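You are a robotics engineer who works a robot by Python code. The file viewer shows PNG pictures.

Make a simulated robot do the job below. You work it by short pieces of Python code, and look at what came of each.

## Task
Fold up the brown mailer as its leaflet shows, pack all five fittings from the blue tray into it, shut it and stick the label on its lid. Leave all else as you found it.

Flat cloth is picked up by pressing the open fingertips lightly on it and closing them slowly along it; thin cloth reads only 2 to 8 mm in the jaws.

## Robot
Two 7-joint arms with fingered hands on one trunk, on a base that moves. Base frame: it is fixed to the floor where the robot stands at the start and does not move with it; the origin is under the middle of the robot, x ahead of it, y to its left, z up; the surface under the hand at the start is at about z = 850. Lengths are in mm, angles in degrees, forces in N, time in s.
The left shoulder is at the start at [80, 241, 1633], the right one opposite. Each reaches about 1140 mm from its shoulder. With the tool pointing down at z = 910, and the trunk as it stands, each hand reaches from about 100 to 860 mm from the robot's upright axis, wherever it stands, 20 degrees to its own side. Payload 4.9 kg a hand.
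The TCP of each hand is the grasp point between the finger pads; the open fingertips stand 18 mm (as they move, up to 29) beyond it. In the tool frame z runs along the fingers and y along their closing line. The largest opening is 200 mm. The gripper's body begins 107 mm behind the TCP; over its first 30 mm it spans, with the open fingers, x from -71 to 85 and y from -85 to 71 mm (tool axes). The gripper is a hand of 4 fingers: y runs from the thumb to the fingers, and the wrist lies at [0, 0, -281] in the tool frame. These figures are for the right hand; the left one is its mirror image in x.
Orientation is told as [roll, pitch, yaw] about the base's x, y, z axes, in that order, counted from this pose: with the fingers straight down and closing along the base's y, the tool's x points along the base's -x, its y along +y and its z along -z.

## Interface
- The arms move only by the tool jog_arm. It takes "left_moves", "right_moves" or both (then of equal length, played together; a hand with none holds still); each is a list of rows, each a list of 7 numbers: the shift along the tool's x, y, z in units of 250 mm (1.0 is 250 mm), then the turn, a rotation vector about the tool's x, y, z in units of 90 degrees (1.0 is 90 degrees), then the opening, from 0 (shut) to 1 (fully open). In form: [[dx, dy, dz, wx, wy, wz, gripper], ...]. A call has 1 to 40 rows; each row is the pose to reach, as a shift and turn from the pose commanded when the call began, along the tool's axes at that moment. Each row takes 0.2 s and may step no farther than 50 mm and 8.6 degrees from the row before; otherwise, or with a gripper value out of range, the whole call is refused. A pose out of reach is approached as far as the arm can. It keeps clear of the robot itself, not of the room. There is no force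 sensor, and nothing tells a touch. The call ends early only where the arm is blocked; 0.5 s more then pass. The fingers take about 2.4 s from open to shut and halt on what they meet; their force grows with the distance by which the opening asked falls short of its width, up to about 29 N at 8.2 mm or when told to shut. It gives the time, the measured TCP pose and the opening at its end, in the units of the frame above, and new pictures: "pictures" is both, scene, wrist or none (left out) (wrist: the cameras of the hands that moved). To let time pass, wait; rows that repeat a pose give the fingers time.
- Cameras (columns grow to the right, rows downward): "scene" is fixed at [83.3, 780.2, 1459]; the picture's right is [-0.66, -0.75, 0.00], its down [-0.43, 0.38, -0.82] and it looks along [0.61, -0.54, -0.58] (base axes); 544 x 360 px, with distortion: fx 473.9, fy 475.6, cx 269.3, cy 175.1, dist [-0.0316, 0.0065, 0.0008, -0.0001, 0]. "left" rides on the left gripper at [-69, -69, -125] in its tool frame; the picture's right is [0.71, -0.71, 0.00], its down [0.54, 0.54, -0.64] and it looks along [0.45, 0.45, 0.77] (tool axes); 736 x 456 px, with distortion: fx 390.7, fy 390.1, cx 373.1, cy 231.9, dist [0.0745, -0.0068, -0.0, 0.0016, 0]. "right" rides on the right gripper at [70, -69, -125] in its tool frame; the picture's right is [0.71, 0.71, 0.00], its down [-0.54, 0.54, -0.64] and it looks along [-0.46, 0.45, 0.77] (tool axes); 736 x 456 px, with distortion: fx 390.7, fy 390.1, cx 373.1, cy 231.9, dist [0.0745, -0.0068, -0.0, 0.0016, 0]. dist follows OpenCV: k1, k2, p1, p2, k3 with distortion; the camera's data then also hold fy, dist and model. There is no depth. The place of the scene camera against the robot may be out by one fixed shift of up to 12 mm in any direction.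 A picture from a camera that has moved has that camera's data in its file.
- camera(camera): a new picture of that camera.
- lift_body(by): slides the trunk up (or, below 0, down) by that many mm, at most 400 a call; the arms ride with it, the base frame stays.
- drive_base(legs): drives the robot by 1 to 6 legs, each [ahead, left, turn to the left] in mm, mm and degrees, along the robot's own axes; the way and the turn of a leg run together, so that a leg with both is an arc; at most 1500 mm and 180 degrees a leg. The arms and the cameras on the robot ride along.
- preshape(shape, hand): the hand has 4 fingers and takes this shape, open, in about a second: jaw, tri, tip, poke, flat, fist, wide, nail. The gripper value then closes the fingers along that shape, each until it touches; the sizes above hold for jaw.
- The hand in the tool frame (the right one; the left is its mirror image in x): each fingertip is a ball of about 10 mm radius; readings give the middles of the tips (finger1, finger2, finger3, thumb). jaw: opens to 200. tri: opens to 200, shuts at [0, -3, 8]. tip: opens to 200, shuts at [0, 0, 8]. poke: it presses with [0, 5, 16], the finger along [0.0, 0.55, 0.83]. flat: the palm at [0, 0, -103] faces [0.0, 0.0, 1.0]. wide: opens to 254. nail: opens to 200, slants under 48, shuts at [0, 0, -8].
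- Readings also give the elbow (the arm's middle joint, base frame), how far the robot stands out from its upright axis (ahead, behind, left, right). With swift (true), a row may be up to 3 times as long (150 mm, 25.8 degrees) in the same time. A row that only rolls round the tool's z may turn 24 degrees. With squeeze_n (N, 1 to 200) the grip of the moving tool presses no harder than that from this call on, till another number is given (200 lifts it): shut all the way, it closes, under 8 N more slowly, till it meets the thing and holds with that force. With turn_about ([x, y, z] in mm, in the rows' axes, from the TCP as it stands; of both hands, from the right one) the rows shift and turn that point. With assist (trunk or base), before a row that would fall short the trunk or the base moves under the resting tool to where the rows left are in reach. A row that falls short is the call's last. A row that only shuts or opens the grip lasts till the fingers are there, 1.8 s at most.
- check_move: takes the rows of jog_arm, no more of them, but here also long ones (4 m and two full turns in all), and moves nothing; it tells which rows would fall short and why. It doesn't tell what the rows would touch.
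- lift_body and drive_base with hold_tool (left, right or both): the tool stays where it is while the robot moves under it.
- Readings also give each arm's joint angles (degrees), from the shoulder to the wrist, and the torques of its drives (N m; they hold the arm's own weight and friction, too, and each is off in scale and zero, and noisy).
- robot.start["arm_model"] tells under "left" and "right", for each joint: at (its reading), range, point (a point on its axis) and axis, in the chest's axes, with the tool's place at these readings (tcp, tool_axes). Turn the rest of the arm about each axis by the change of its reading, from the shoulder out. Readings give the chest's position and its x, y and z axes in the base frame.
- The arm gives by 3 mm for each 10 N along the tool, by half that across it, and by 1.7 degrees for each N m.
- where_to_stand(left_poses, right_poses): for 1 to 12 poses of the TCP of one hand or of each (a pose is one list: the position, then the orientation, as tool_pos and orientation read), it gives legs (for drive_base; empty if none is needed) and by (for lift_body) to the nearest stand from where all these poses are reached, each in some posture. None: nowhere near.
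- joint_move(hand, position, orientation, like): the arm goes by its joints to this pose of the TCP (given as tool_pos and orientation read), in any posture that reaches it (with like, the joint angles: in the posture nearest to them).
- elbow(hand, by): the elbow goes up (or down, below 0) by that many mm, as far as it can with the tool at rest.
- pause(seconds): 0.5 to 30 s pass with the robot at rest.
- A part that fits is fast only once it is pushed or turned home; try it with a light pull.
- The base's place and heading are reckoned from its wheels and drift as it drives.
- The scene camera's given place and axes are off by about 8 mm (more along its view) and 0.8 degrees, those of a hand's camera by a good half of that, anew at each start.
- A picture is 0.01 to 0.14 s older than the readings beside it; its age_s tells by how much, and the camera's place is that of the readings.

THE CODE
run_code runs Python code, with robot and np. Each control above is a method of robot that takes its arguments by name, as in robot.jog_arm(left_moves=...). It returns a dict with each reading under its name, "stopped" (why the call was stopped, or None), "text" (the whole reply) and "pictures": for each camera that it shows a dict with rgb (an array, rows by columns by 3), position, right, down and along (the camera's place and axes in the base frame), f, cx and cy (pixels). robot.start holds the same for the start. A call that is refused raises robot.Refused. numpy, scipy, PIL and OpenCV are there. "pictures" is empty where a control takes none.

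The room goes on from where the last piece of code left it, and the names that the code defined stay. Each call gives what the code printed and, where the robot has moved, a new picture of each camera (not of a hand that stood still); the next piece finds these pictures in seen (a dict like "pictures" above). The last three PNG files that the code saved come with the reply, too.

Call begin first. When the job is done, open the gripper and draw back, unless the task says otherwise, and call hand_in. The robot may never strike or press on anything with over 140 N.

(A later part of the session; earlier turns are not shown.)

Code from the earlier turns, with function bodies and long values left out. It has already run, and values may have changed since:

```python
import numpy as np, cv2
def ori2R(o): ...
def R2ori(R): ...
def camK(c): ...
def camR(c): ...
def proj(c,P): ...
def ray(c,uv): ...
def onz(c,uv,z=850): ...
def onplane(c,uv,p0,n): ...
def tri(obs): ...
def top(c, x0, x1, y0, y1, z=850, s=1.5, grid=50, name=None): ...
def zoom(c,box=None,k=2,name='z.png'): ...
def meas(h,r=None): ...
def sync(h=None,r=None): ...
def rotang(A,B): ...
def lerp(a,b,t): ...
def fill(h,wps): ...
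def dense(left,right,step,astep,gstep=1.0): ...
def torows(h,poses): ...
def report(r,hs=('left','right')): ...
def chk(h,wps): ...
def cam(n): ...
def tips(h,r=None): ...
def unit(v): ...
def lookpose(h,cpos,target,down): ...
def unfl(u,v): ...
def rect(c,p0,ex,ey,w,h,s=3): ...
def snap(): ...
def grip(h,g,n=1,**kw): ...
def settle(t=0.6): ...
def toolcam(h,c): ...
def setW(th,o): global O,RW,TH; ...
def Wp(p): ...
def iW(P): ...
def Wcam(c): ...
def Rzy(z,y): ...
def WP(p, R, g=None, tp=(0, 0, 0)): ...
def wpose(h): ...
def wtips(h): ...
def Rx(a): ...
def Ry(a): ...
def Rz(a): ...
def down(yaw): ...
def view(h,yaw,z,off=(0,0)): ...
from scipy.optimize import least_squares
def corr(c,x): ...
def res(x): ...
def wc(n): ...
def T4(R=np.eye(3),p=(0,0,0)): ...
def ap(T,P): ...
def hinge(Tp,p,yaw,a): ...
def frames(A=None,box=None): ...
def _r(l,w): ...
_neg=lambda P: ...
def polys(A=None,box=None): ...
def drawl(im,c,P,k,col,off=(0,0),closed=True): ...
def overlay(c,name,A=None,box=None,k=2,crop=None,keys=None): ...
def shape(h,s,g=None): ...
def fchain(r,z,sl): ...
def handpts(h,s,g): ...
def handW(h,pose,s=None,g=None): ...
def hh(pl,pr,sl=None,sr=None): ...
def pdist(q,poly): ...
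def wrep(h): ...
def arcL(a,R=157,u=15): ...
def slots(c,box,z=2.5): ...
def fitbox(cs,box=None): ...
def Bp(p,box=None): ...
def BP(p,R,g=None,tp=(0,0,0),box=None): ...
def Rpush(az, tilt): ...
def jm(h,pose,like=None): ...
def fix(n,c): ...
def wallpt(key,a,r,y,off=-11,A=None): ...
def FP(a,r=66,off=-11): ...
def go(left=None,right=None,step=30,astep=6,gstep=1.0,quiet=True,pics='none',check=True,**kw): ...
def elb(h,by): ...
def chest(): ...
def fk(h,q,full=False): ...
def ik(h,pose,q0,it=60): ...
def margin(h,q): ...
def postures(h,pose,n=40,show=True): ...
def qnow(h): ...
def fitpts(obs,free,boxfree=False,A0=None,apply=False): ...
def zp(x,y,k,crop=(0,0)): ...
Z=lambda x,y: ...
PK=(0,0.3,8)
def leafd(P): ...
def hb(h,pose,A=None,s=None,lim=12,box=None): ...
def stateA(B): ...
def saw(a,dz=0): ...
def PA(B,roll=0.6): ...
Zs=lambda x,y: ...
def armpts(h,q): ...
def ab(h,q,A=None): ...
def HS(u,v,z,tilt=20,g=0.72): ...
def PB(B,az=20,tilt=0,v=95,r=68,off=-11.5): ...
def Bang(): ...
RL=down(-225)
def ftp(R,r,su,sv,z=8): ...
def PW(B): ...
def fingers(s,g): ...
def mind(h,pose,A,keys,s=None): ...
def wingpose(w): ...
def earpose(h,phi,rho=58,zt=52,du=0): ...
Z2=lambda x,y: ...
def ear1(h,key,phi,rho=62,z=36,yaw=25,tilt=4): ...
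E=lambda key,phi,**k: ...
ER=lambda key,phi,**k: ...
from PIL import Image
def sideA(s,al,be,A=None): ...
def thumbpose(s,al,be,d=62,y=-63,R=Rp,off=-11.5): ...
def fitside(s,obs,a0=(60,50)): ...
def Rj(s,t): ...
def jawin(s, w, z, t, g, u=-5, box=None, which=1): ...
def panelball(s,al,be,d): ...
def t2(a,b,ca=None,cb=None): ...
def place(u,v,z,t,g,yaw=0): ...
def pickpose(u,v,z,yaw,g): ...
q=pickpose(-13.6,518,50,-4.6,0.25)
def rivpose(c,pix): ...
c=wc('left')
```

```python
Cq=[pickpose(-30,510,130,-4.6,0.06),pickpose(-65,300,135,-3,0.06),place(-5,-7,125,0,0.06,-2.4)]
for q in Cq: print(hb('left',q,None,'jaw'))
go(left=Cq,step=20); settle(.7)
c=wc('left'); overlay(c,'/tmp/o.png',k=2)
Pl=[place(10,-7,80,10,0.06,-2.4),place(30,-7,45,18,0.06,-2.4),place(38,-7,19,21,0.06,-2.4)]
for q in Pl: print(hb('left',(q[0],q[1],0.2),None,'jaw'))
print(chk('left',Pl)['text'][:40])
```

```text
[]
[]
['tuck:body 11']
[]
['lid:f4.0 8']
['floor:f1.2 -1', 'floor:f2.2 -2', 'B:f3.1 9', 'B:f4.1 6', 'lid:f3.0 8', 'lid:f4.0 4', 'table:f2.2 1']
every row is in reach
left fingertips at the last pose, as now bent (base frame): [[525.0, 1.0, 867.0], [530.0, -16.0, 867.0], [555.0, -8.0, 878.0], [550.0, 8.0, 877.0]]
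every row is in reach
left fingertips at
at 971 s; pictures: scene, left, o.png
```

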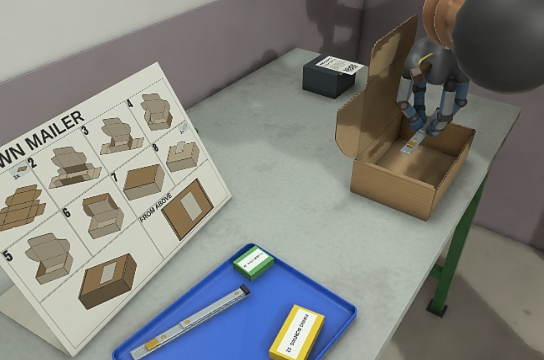

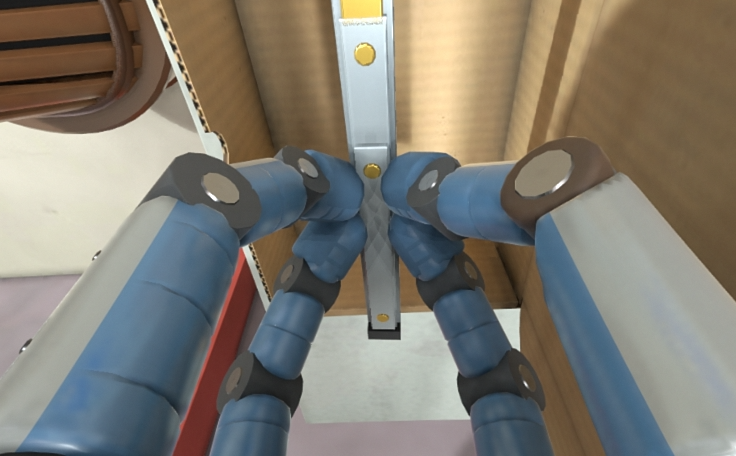

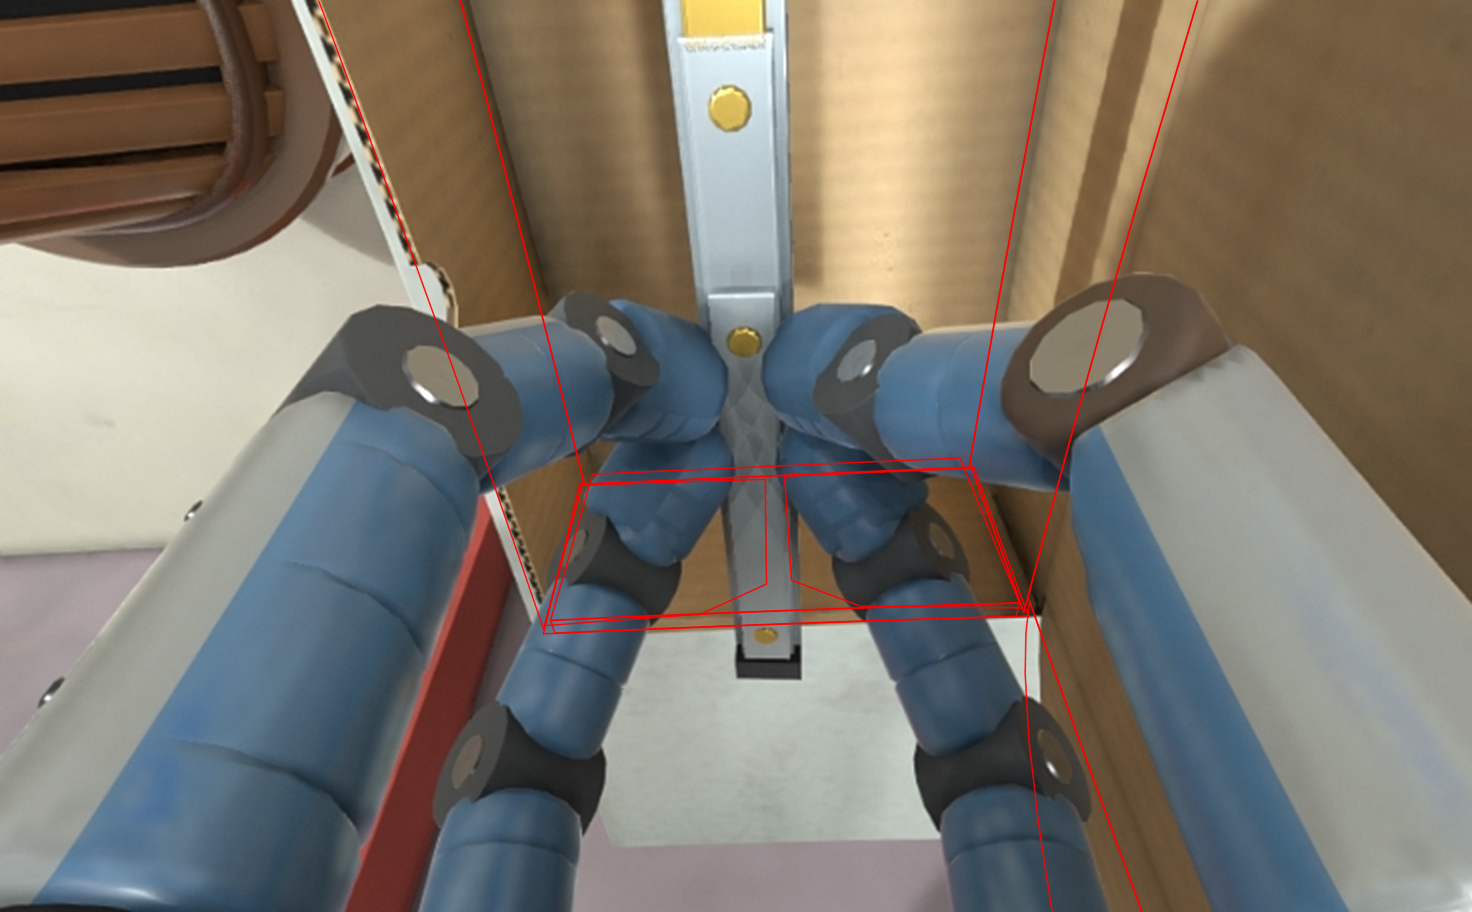

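```python
go(left=Pl,step=12); settle(.5); wrep('left')
go(left=[place(38,-7,20,21,g,-2.4) for g in (0.12,0.17,0.2,0.2)]); settle(.5); wrep('left')
go(left=[place(30,-7,45,18,0.2,-2.4),place(8,-7,85,10,0.2,0),place(-8,10,125,0,0.2,0)],step=20); settle(.5)
c=wc('right'); Image.fromarray(c['rgb'][228:,200:540]).resize((1360,912),Image.LANCZOS).save('/tmp/o2.png')
```

```text
left meas [-24.8 -14.3  27.9] cmd [-24.9 -14.   26.5] 0.2deg w 21.2 tips [[-37.2, -5.3, 17.1], [-36.2, -21.9, 17.1], [-9.8, -21.0, 27.9], [-11.9, -3.6, 26.8]]
left meas [-24.3 -13.7  29.9] cmd [-24.9 -14.   27.5] 0.1deg w 38.7 tips [[-40.5, 8.8, 15.2], [-40.8, -33.3, 15.1], [-2.0, -35.9, 29.7], [0.1, 6.6, 29.7]]
at 979 s; pictures: scene, left, o2.png
```

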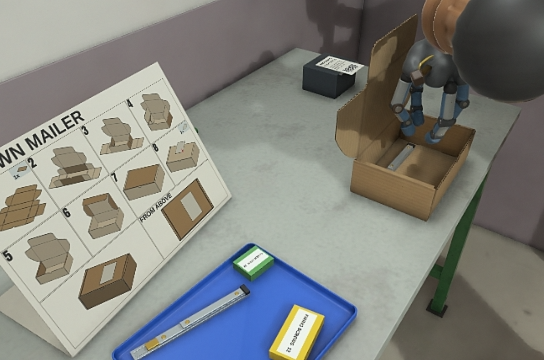

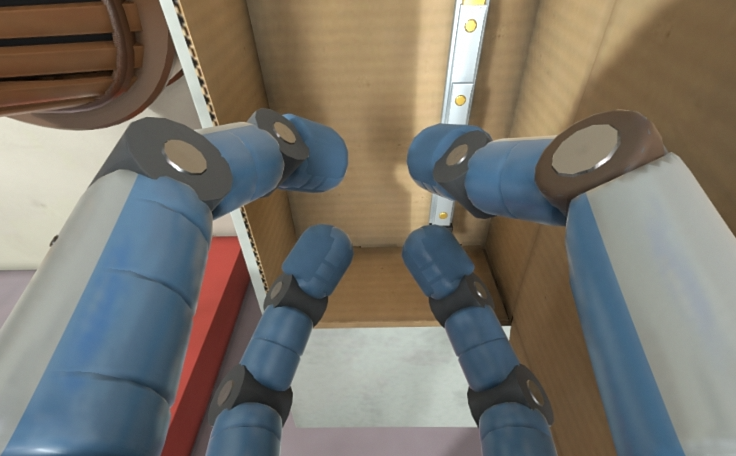

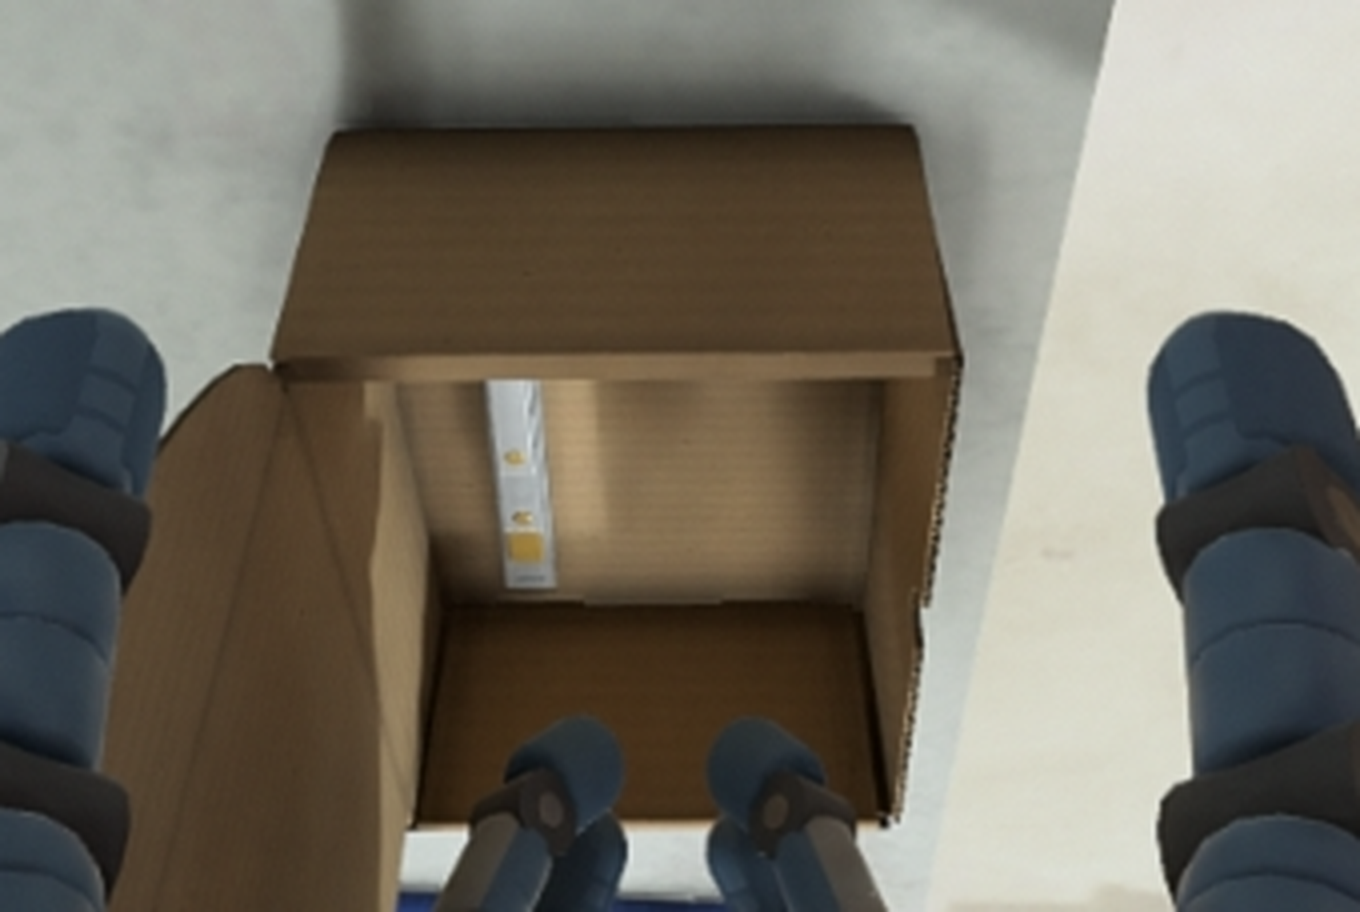

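```python
Cq=[pickpose(-68,300,135,0,0.25),pickpose(30,520,120,-16.7,0.25),pickpose(60.4,544.4,50,-16.7,0.25)]
for q in Cq: print(hb('left',q,None,'jaw'))
go(left=Cq,step=30,squeeze_n=200); settle(.7); wrep('left')
```

```text
[]
[]
['TRAY:f1.2 -10']
left meas [ 59.  543.1  52.9] cmd [ 60.4 544.4  50. ] 0.1deg w 47.8 tips [[42.8, 572.7, 44.9], [28.7, 527.3, 44.0], [75.7, 511.2, 45.0], [89.8, 559.2, 44.1]]
at 986 s; pictures: scene, left
```

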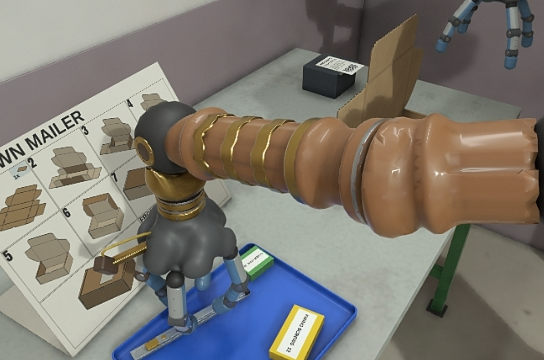

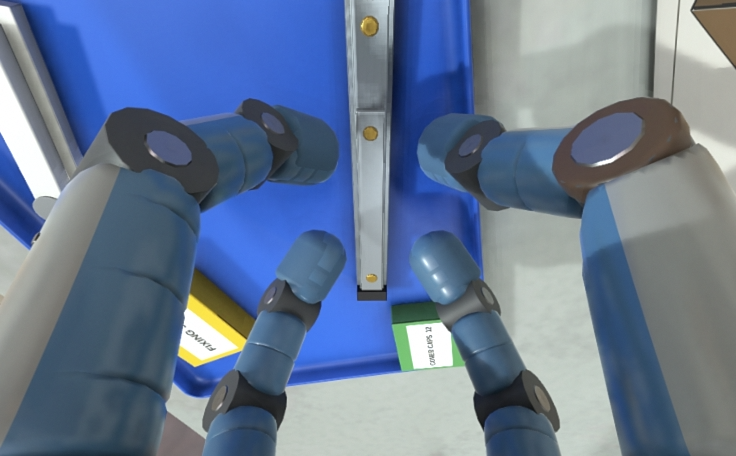

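```python
u,v=60.4-3.3,544.4+1.0
go(left=[pickpose(u,v,45,-16.7,0.25),pickpose(u,v,21,-16.7,0.25)],step=8); settle(.5); wrep('left')
go(left=[(None,None,g) for g in (0.2,0.15,0.10,0.06,0.06)],squeeze_n=12); settle(.7); wrep('left')
go(left=[pickpose(u,v,50,-16.7,0.06)],step=6); settle(.7); wrep('left')
```

```text
left meas [ 58.9 545.2  23.2] cmd [ 57.1 545.4  21. ] 0.2deg w 50.7 tips [[42.7, 574.9, 15.2], [28.9, 528.8, 14.5], [75.5, 513.4, 15.3], [90.1, 561.7, 15.0]]
left meas [ 58.  545.4  22. ] cmd [ 57.1 545.4  21. ] 0.1deg w 37.1 tips [[48.0, 560.6, 18.6], [39.4, 538.1, 17.9], [69.6, 528.7, 18.7], [76.7, 555.1, 18.5]]
left meas [ 56.5 544.4  50.5] cmd [ 57.1 545.4  50. ] 0.1deg w 36.8 tips [[46.4, 559.6, 47.1], [37.9, 537.1, 46.4], [67.8, 529.1, 46.4], [75.1, 554.1, 47.0]]
at 993 s; pictures: scene, left
```

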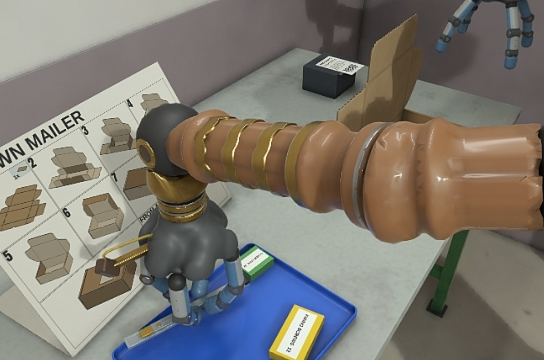

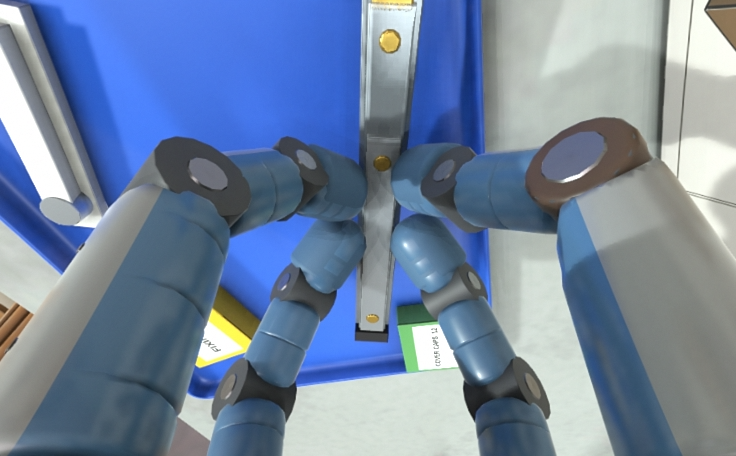

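```python
c=wc('left'); P=rivpose(c,[(389,41),(381,162),(372,318)])
d=P[0]-P[2]; yaw_r=-np.degrees(np.arctan2(d[0],d[1])); cen=P[0]-d/np.linalg.norm(d)*50.5
rel=yaw_r+16.7; off=Rz(16.7)@(cen-np.array([56.5,544.4,50.5])); print(yaw_r,rel,off, np.degrees(np.arcsin(d[2]/132.3)))
vv=-off[1]
Cq=[pickpose(30,520,130,-16.7,0.06),pickpose(-65,300,135,-3,0.06),place(-5,vv,125,0,0.06,-rel)]
go(left=Cq,step=20); settle(.7)
c=wc('left'); P=rivpose(c,[(389,41),(381,162),(372,318)]); Image.fromarray(c['rgb']).save('/tmp/o.png')
```

```text
[[ 78.7 600.7  38.7]
 [ 65.  562.6  42.4]
 [ 34.7 476.1  43.7]] [ 0.  -0.  -0.2  0.2 -0. ]
-19.489727268137177 -2.7897272681371774 [ 2.69  9.87 -9.89] -2.1527531654545697
[[-63.8  42.6 120.9]
 [-64.2   2.2 124.7]
 [-64.2 -89.5 126.4]] [ 0.1 -0.  -0.3  0.1 -0. ]
at 1001 s; pictures: scene, left, o.png
```

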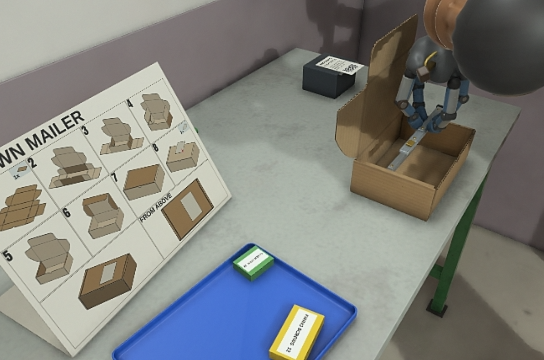

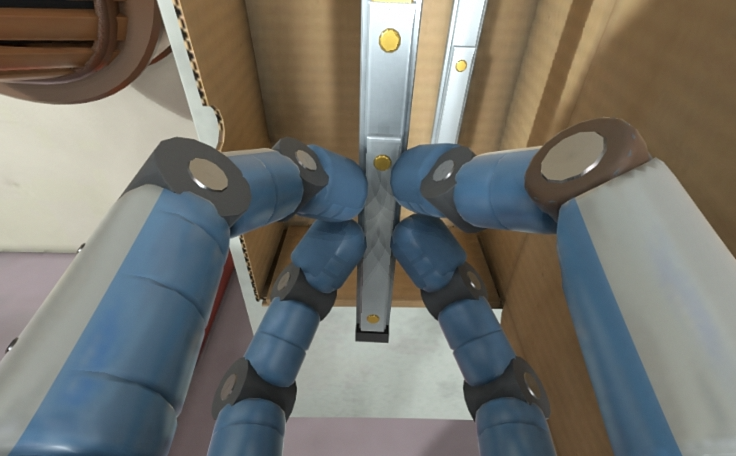

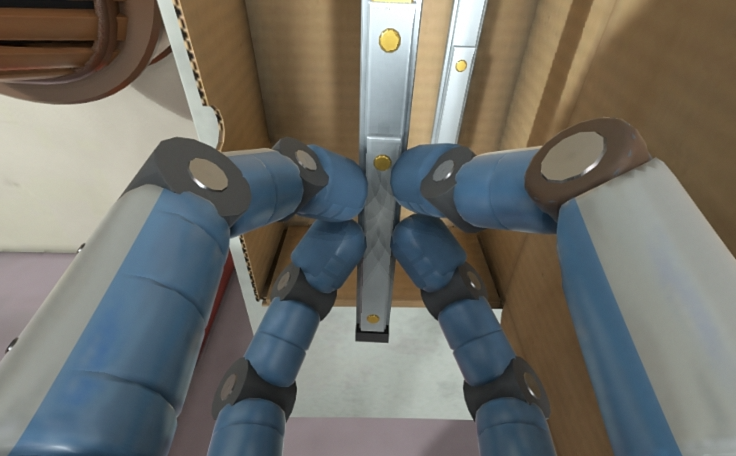

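```python
go(left=[place(-1,vv,70,0,0.06,-rel),place(0,vv,15,0,0.06,-rel)],step=12); settle(.5); wrep('left')
go(left=[place(0,vv,15,0,g,-rel) for g in (0.13,0.18,0.22,0.22)]); settle(.5); wrep('left')
go(left=[place(0,0,50,0,0.22,0)],step=12)
def pusher(uf,v,zf,t,g):
    r=(10+100*g)/np.sqrt(2); return place(uf+r*np.cos(np.radians(t)),v,zf+r*np.sin(np.radians(t)),t,g)
for uf,t,g in [(-24,10,0.14),(-24,15,0.14),(-24,22,0.14),(0,25,0.14),(28,28,0.14),(30,30,0.14)]:
    print(uf,t,hb('left',pusher(uf,0,15.5,t,g),None,'jaw'))
```

```text
left meas [-59.5 -17.7  24.1] cmd [-60.  -16.9  23. ] 0.1deg w 36.7 tips [[-74.1, -6.8, 20.7], [-74.7, -29.4, 19.8], [-43.8, -28.5, 20.0], [-45.2, -2.4, 20.6]]
left meas [-60.1 -18.6  25. ] cmd [-60.  -16.9  23. ] 0.1deg w 43.6 tips [[-82.7, 2.4, 16.9], [-82.2, -42.0, 17.0], [-36.0, -40.0, 17.0], [-38.7, 5.5, 16.9]]
-24 10 ['floor:f1.2 3', 'floor:f2.2 3', 'floor:f3.2 9', 'floor:f4.2 9', 'F:f1.0 7', 'F:f2.0 7', 'table:f1.2 6']
-24 15 ['floor:f1.2 3', 'floor:f2.2 3', 'floor:f3.2 11', 'floor:f4.2 11', 'F:f1.0 1', 'F:f2.0 1', 'table:f1.2 6']
-24 22 ['floor:f1.2 3', 'floor:f2.2 3', 'F:f1.0 -8', 'F:f2.0 -8', 'table:f1.2 6']
0 25 ['floor:f1.2 3', 'floor:f2.2 3', 'F:f1.0 10', 'F:f2.0 10', 'table:f1.2 6']
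28 28 ['floor:f1.2 3', 'floor:f2.2 3', 'B:f3.2 12', 'B:f4.2 12', 'table:f1.2 6']
30 30 ['floor:f1.2 3', 'floor:f2.2 3', 'B:f3.2 10', 'B:f4.2 10', 'table:f1.2 6']
at 1007 s; pictures: scene, left
```

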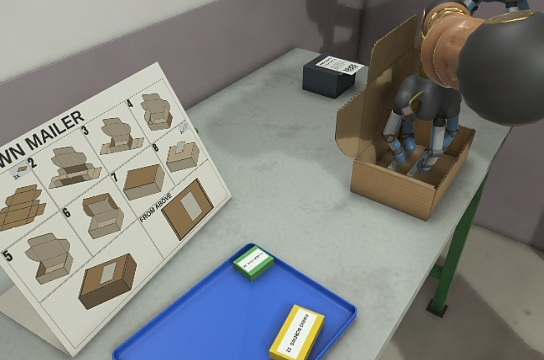

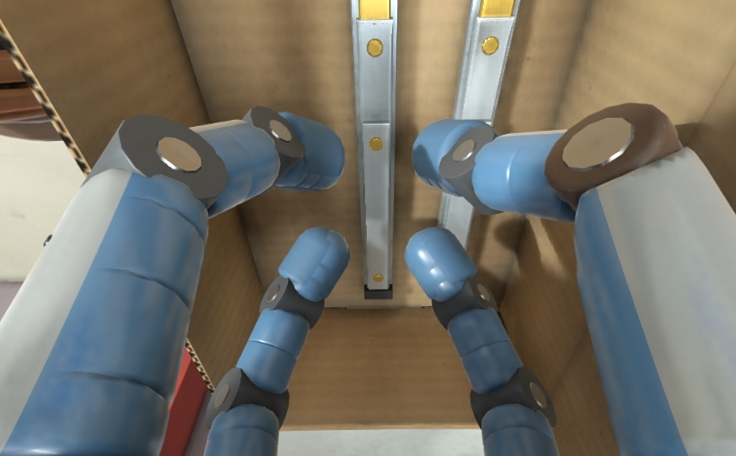

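```python
S1=[place(-10,0,55,0,0.02),place(-31,0,45,-8,0.02),place(-31,0,17,-8,0.02),place(-15,0,16.5,-3,0.02),place(4,0,16.5,0,0.02),place(0,0,17,0,0.02),place(0,0,45,0,0.02)]
for q in S1: print(hb('left',q,None,'jaw'))
go(left=[(None,None,0.02)],squeeze_n=200)
go(left=S1,step=8); settle(.5)
c=wc('left'); top(c,-150,40,-130,110,z=12,s=4,grid=20,name='/tmp/t.png')
```

```text
[]
[]
['floor:f1.2 5', 'floor:f2.2 5', 'floor:f3.2 3', 'floor:f4.2 3', 'F:f1.0 11', 'F:f2.0 11', 'table:f3.2 6']
['floor:f1.2 4', 'floor:f2.2 4', 'floor:f3.2 3', 'floor:f4.2 3', 'table:f3.2 6']
['floor:f1.2 4', 'floor:f2.2 4', 'floor:f3.2 4', 'floor:f4.2 4', 'lid:body 4', 'table:f1.2 6']
['floor:f1.2 4', 'floor:f2.2 4', 'floor:f3.2 4', 'floor:f4.2 4', 'lid:body 8', 'table:f1.2 7']
['lid:body 8']
at 1013 s; pictures: scene, left, t.png
```

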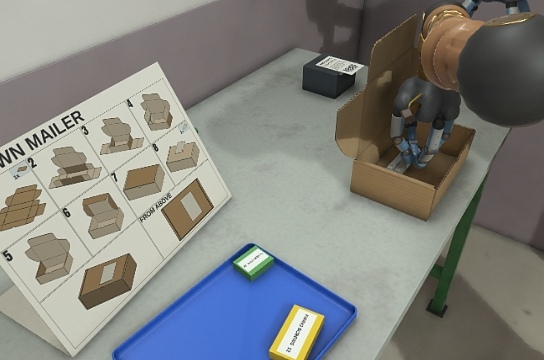

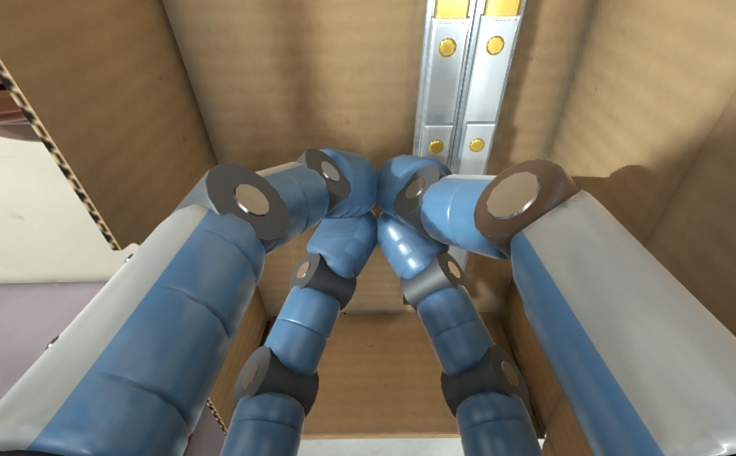

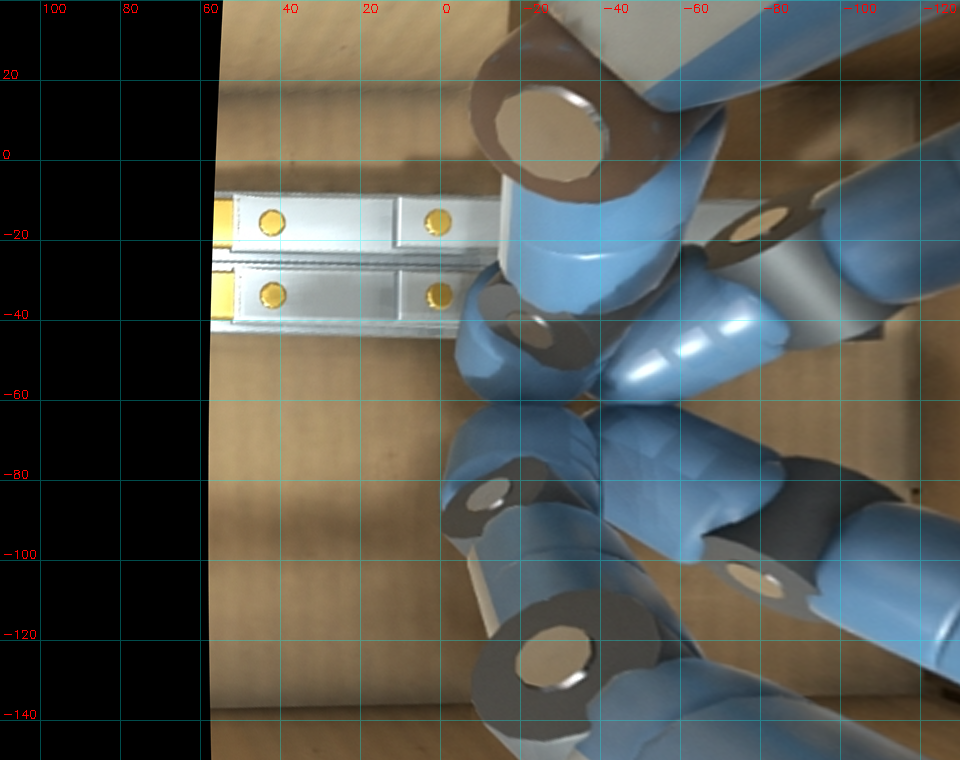

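```python
S2=[pusher(0,0,40,20,0.14),pusher(3,0,16.5,25,0.14),pusher(18,0,16.5,27,0.14),pusher(31,0,16.5,30,0.14),pusher(24,0,18,28,0.14),pusher(10,0,50,20,0.14),place(-8,10,125,0,0.14)]
for q in S2: print(hb('left',q,None,'jaw'))
go(left=S2,step=8); settle(.5)
c=wc('left'); top(c,-150,40,-130,110,z=12,s=4,grid=20,name='/tmp/t.png')
go(left=[pickpose(-68,300,135,0,0.14),WP([-30,500,150],Rx(20)@RL,1.0)],step=30); settle(1)
cC=wc('left'); top(cC,-170,150,350,700,z=19,s=3,grid=20,name='/tmp/t2.png')
```

```text
[]
['floor:f1.2 4', 'floor:f2.2 4', 'table:f1.2 6']
['floor:f1.2 4', 'floor:f2.2 4', 'table:f1.2 6']
['floor:f1.2 4', 'floor:f2.2 4', 'B:f3.2 9', 'B:f4.2 9', 'table:f1.2 6']
['floor:f1.2 5', 'floor:f2.2 5', 'table:f1.2 8']
[]
[]
at 1025 s; pictures: scene, left, t.png, t2.png
```

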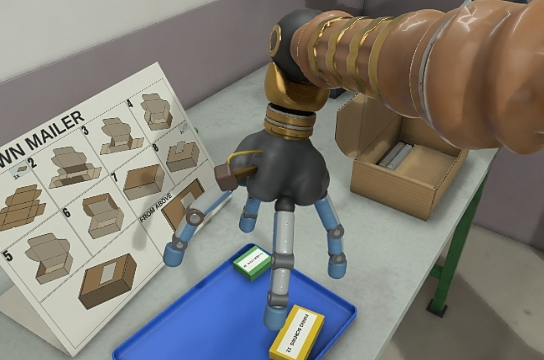

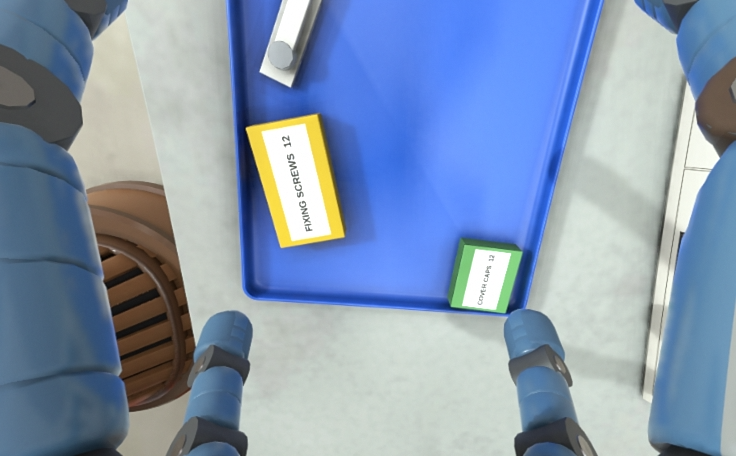

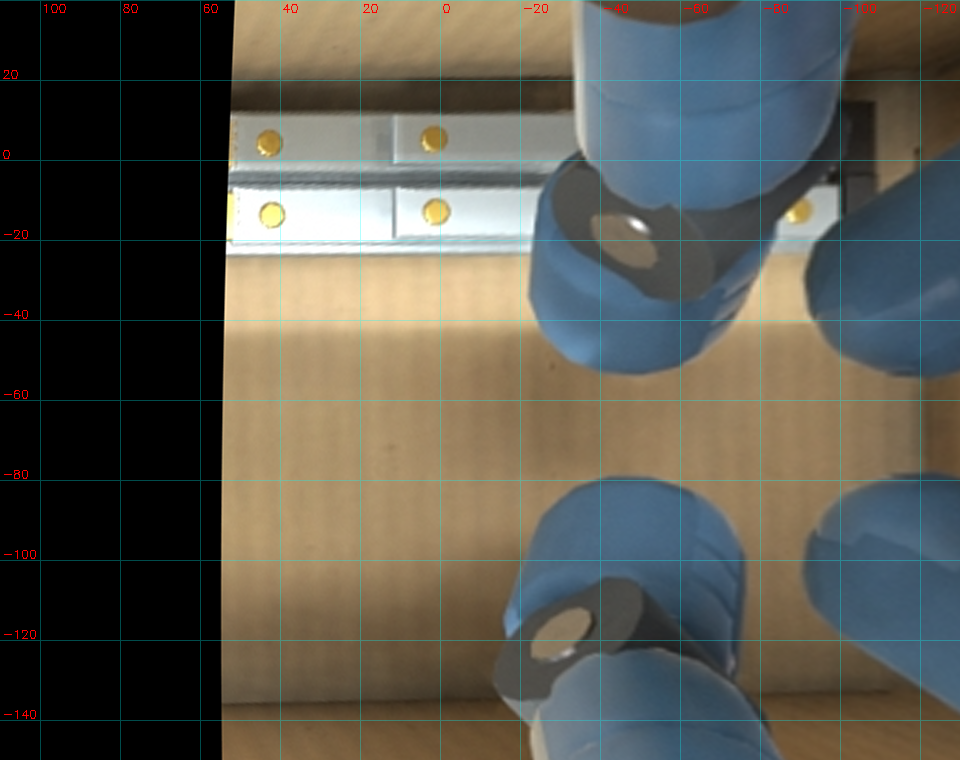

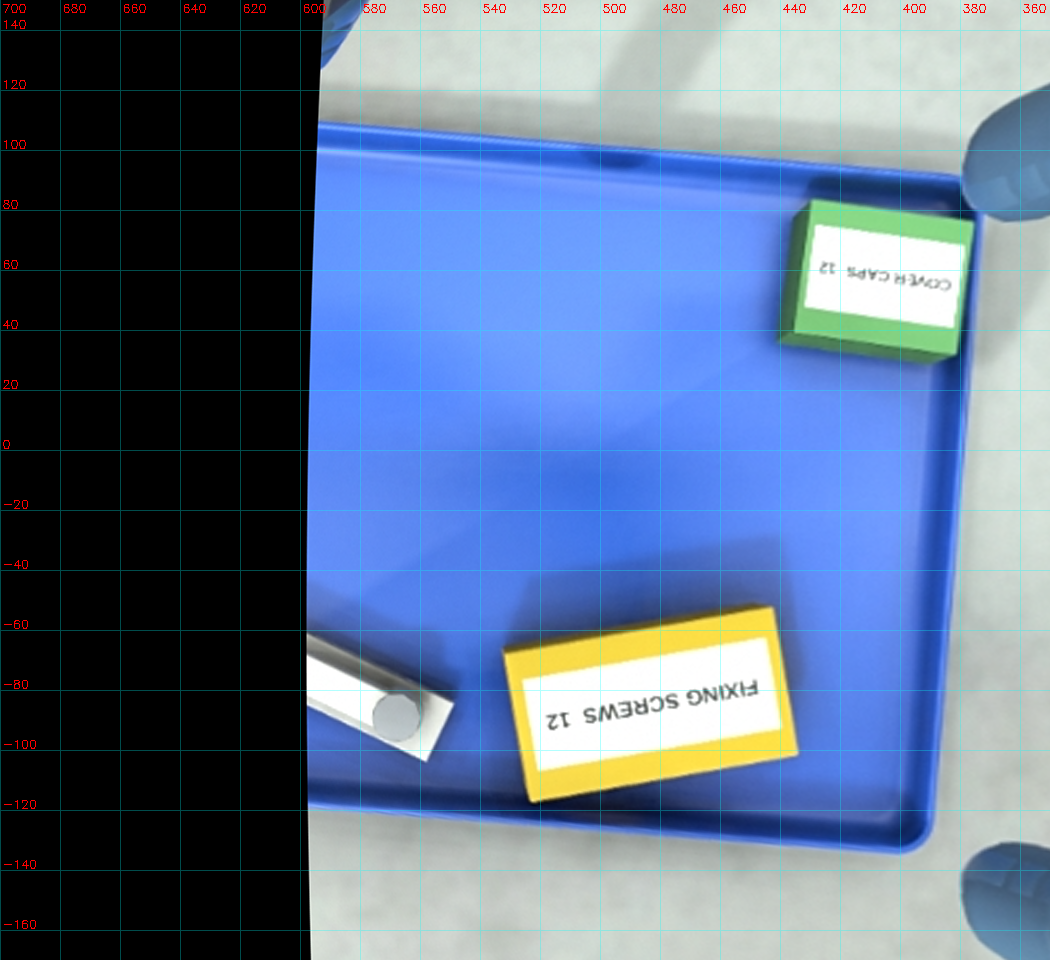

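```python
go(left=[WP([30,430,120],RL,1.0)])
shape('left','poke',1.0)
def pk(u,v,z,R=RL): return WP([u,v,z],R,1.0,PK)
print(hb('left',pk(90,400,24),None,'poke'))
go(left=[pk(85,402,80),pk(89,401,42)],step=15); settle(.7); wrep('left')
c=wc('left'); top(c,0,130,340,480,z=19,s=7,grid=10,name='/tmp/t.png')
```

```text
['TRAY:f4.2 -10']
left meas [ 88.6 398.5  51.1] cmd [ 89.2 401.2  50. ] 0.1deg w 0.0 tips [[64.7, 422.5, 89.0], [64.5, 374.6, 89.6], [112.3, 374.3, 89.1], [88.9, 398.7, 43.2]]
at 1032 s; pictures: scene, left, t.png
```

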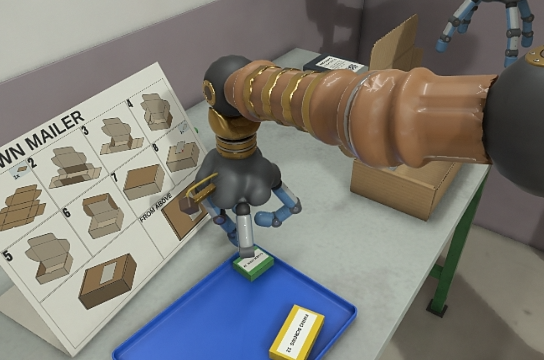

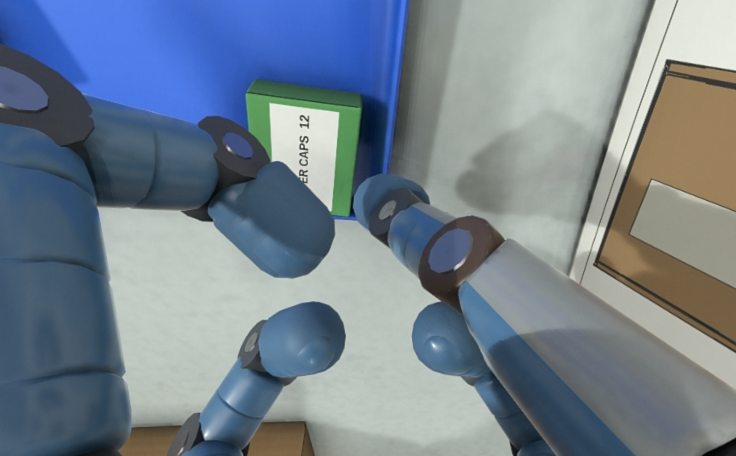

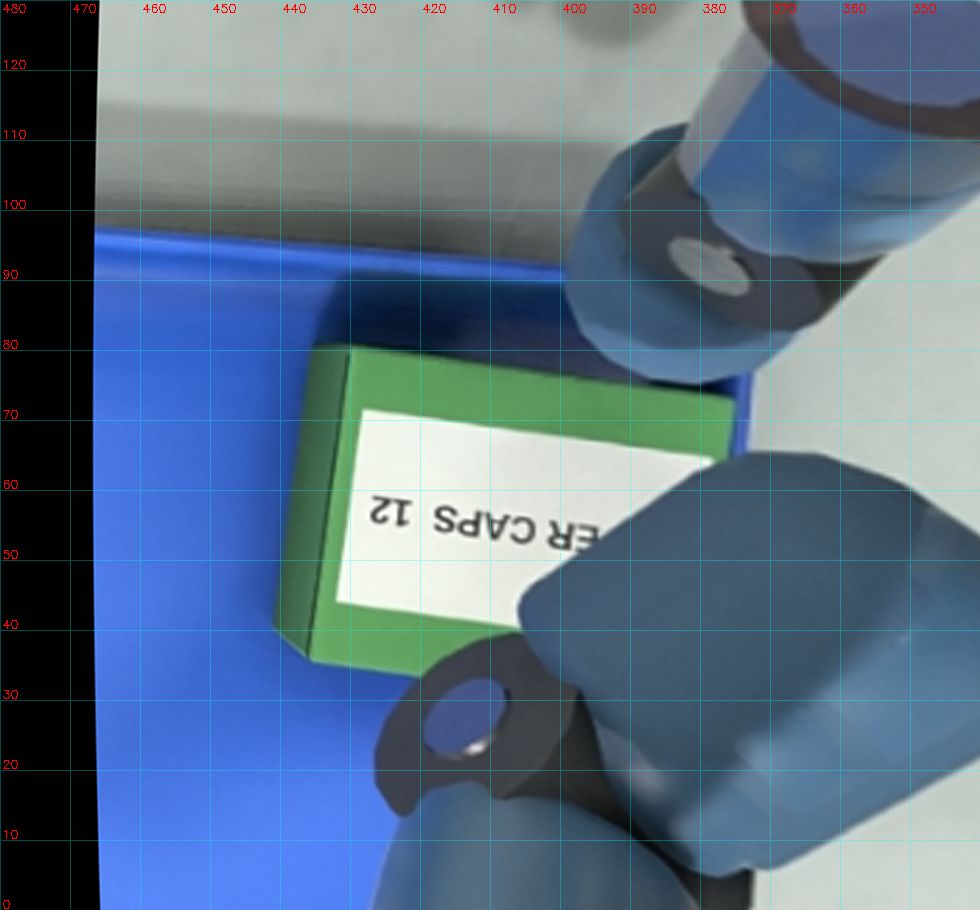

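```python
go(left=[pk(87,404,34),pk(87,404,25.5)],step=5); settle(.5); wrep('left')
go(left=[pk(83,404.5,22),pk(77,405.3,19),pk(30,411.5,18)],step=5); 
go(left=[pk(35,411,19),pk(35,411,45)],step=8); settle(.7); wrep('left')
c=wc('left'); top(c,-50,110,340,480,z=19,s=6,grid=10,name='/tmp/t.png')
```

```text
left meas [ 88.4 402.8  34.1] cmd [ 87.2 404.2  33.5] 0.2deg w 0.0 tips [[64.5, 426.8, 72.0], [64.3, 378.9, 72.6], [112.1, 378.6, 72.1], [88.8, 402.9, 26.2]]
left meas [ 35.6 409.3  53.5] cmd [ 35.2 411.2  53. ] 0.1deg w 0.0 tips [[11.7, 433.3, 91.4], [11.6, 385.3, 92.0], [59.4, 385.0, 91.5], [36.0, 409.5, 45.6]]
at 1040 s; pictures: scene, left, t.png
```

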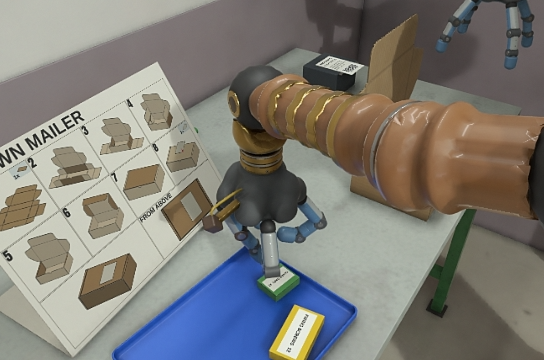

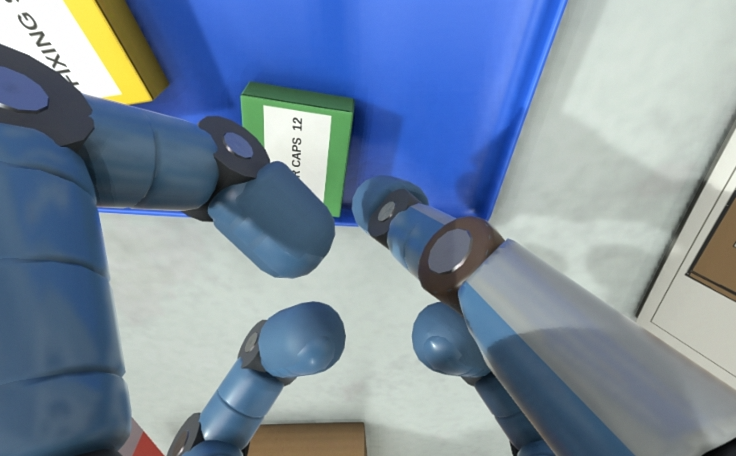

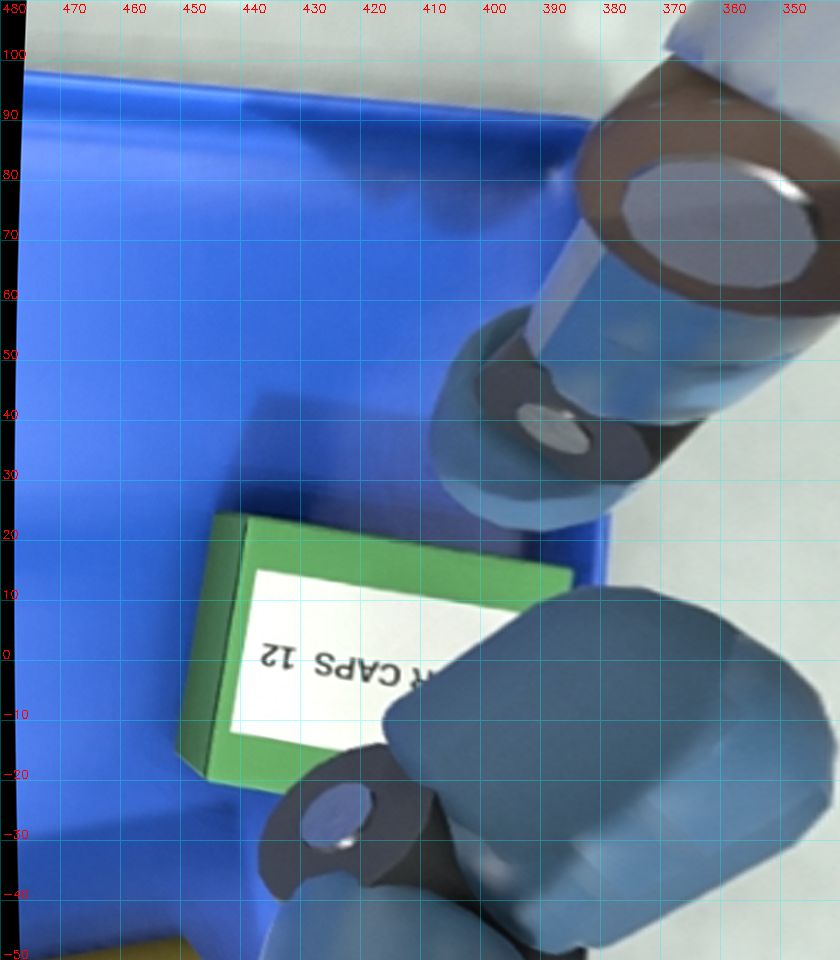

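```python
go(left=[pk(-8,380,45),pk(-8.5,380.5,26)],step=8); settle(.5); wrep('left')
go(left=[pk(-8,384,23.5),pk(-7,390,20),pk(-1,424,18)],step=5)
go(left=[pk(-2,419,19),pk(-2,419,50),pk(5,450,90)],step=12)
shape('left','jaw',0.42); go(left=[pickpose(4,450,60,-9.5,0.42)]); settle(.7); wrep('left')
c=wc('left'); top(c,-70,90,370,520,z=19,s=6,grid=10,name='/tmp/t.png')
```

```text
left meas [ -8.5 378.7  35.6] cmd [ -8.3 380.7  34. ] 0.1deg w 0.0 tips [[-32.4, 402.7, 73.5], [-32.6, 354.8, 74.1], [15.2, 354.5, 73.6], [-8.2, 378.9, 27.7]]
left meas [  3.6 450.7  60.4] cmd [  4. 450.  60.] 0.1deg w 84.3 tips [[-26.4, 492.1, 52.5], [-38.9, 421.0, 52.9], [33.4, 408.1, 53.0], [45.8, 480.3, 52.7]]
at 1054 s; pictures: scene, left, t.png
```

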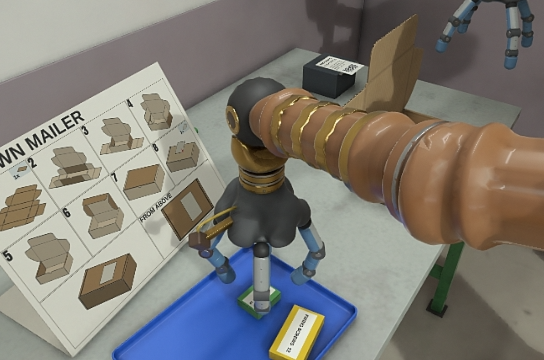

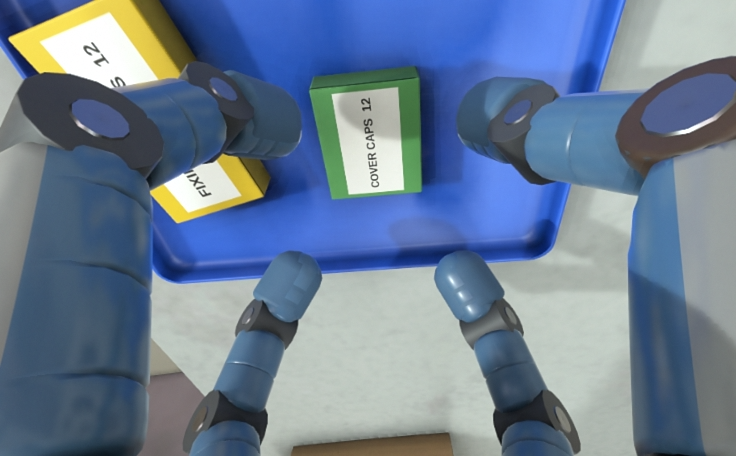

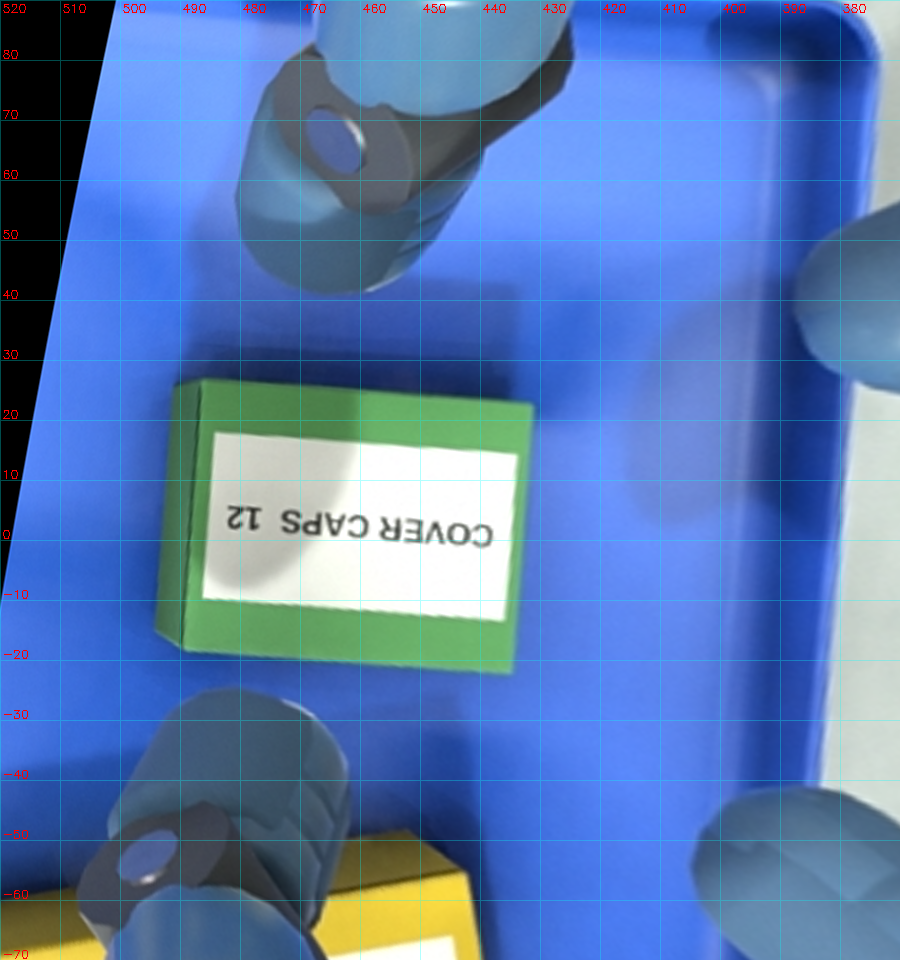

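```python
u,v,yw=2.3,460.4,40.7
go(left=[pickpose(u,v,50,yw,0.33)]); settle(.5)
go(left=[pickpose(u,v,22.5,yw,0.33)],step=8); settle(.5); wrep('left')
go(left=[(None,None,g) for g in (0.27,0.22,0.17,0.12,0.12)],squeeze_n=10); settle(.8); wrep('left')
go(left=[pickpose(u,v,60,yw,0.12)],step=8); settle(.7); wrep('left')
```

```text
left meas [  2.1 458.5  24.4] cmd [  2.3 460.4  22.5] 0.4deg w 65.7 tips [[-40.3, 462.6, 16.8], [-1.2, 416.2, 16.6], [44.5, 455.7, 15.5], [4.9, 501.8, 16.4]]
left meas [  2.2 459.9  24. ] cmd [  2.3 460.4  22.5] 0.2deg w 53.2 tips [[-28.1, 462.3, 17.6], [-1.7, 424.6, 17.0], [33.7, 457.9, 17.6], [5.2, 493.8, 16.6]]
left meas [  3.1 458.3  62.2] cmd [  2.3 460.4  60. ] 0.2deg w 52.7 tips [[-25.5, 460.6, 56.4], [0.7, 424.0, 55.0], [34.7, 456.3, 55.8], [6.1, 492.1, 54.8]]
at 1063 s; pictures: scene, left
```

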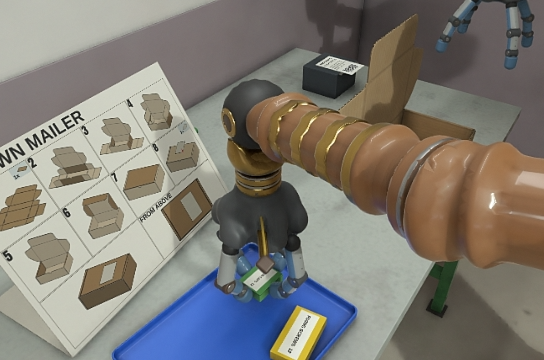

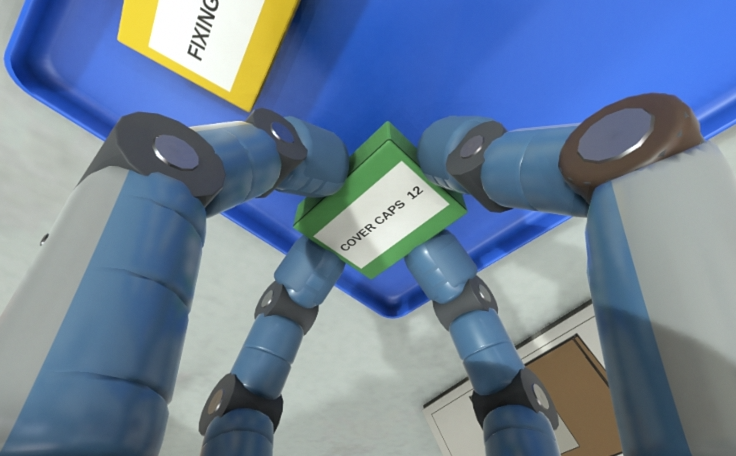

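```python
print(hb('left',place(-6,47,15,0,0.31),None,'jaw'))
go(left=[pickpose(-10,440,130,30,0.12),pickpose(-66,280,135,5,0.12),place(-6,47,125,0,0.12)],step=25)
go(left=[place(-6,47,60,0,0.12),place(-6,47,15.5,0,0.12)],step=12); settle(.5); wrep('left')
go(left=[(None,None,g) for g in (0.2,0.26,0.31,0.31)]); settle(.6); wrep('left')
go(left=[place(-6,47,50,0,0.31),place(-6,45,125,0,0.31)],step=15); settle(.5)
```

```text
['floor:f1.2 2', 'floor:f2.2 2', 'floor:f3.2 2', 'floor:f4.2 2', 'F:f1.0 10', 'F:f2.0 10', 'L1:f1.0 8', 'L1:f4.0 8', 'L2:f1.0 8', 'L2:f4.0 8', 'table:f1.2 5']
left meas [-66.1  39.7  23.7] cmd [-66.   40.   23.5] 0.3deg w 52.7 tips [[-86.3, 60.1, 17.7], [-90.3, 15.3, 16.5], [-43.5, 17.6, 17.5], [-41.7, 63.5, 16.3]]
left meas [-66.1  38.1  23.3] cmd [-66.   40.   23.5] 0.3deg w 62.1 tips [[-94.0, 65.8, 15.0], [-95.4, 9.6, 15.1], [-37.7, 8.9, 15.7], [-36.9, 67.2, 15.2]]
at 1076 s; pictures: scene, left
```

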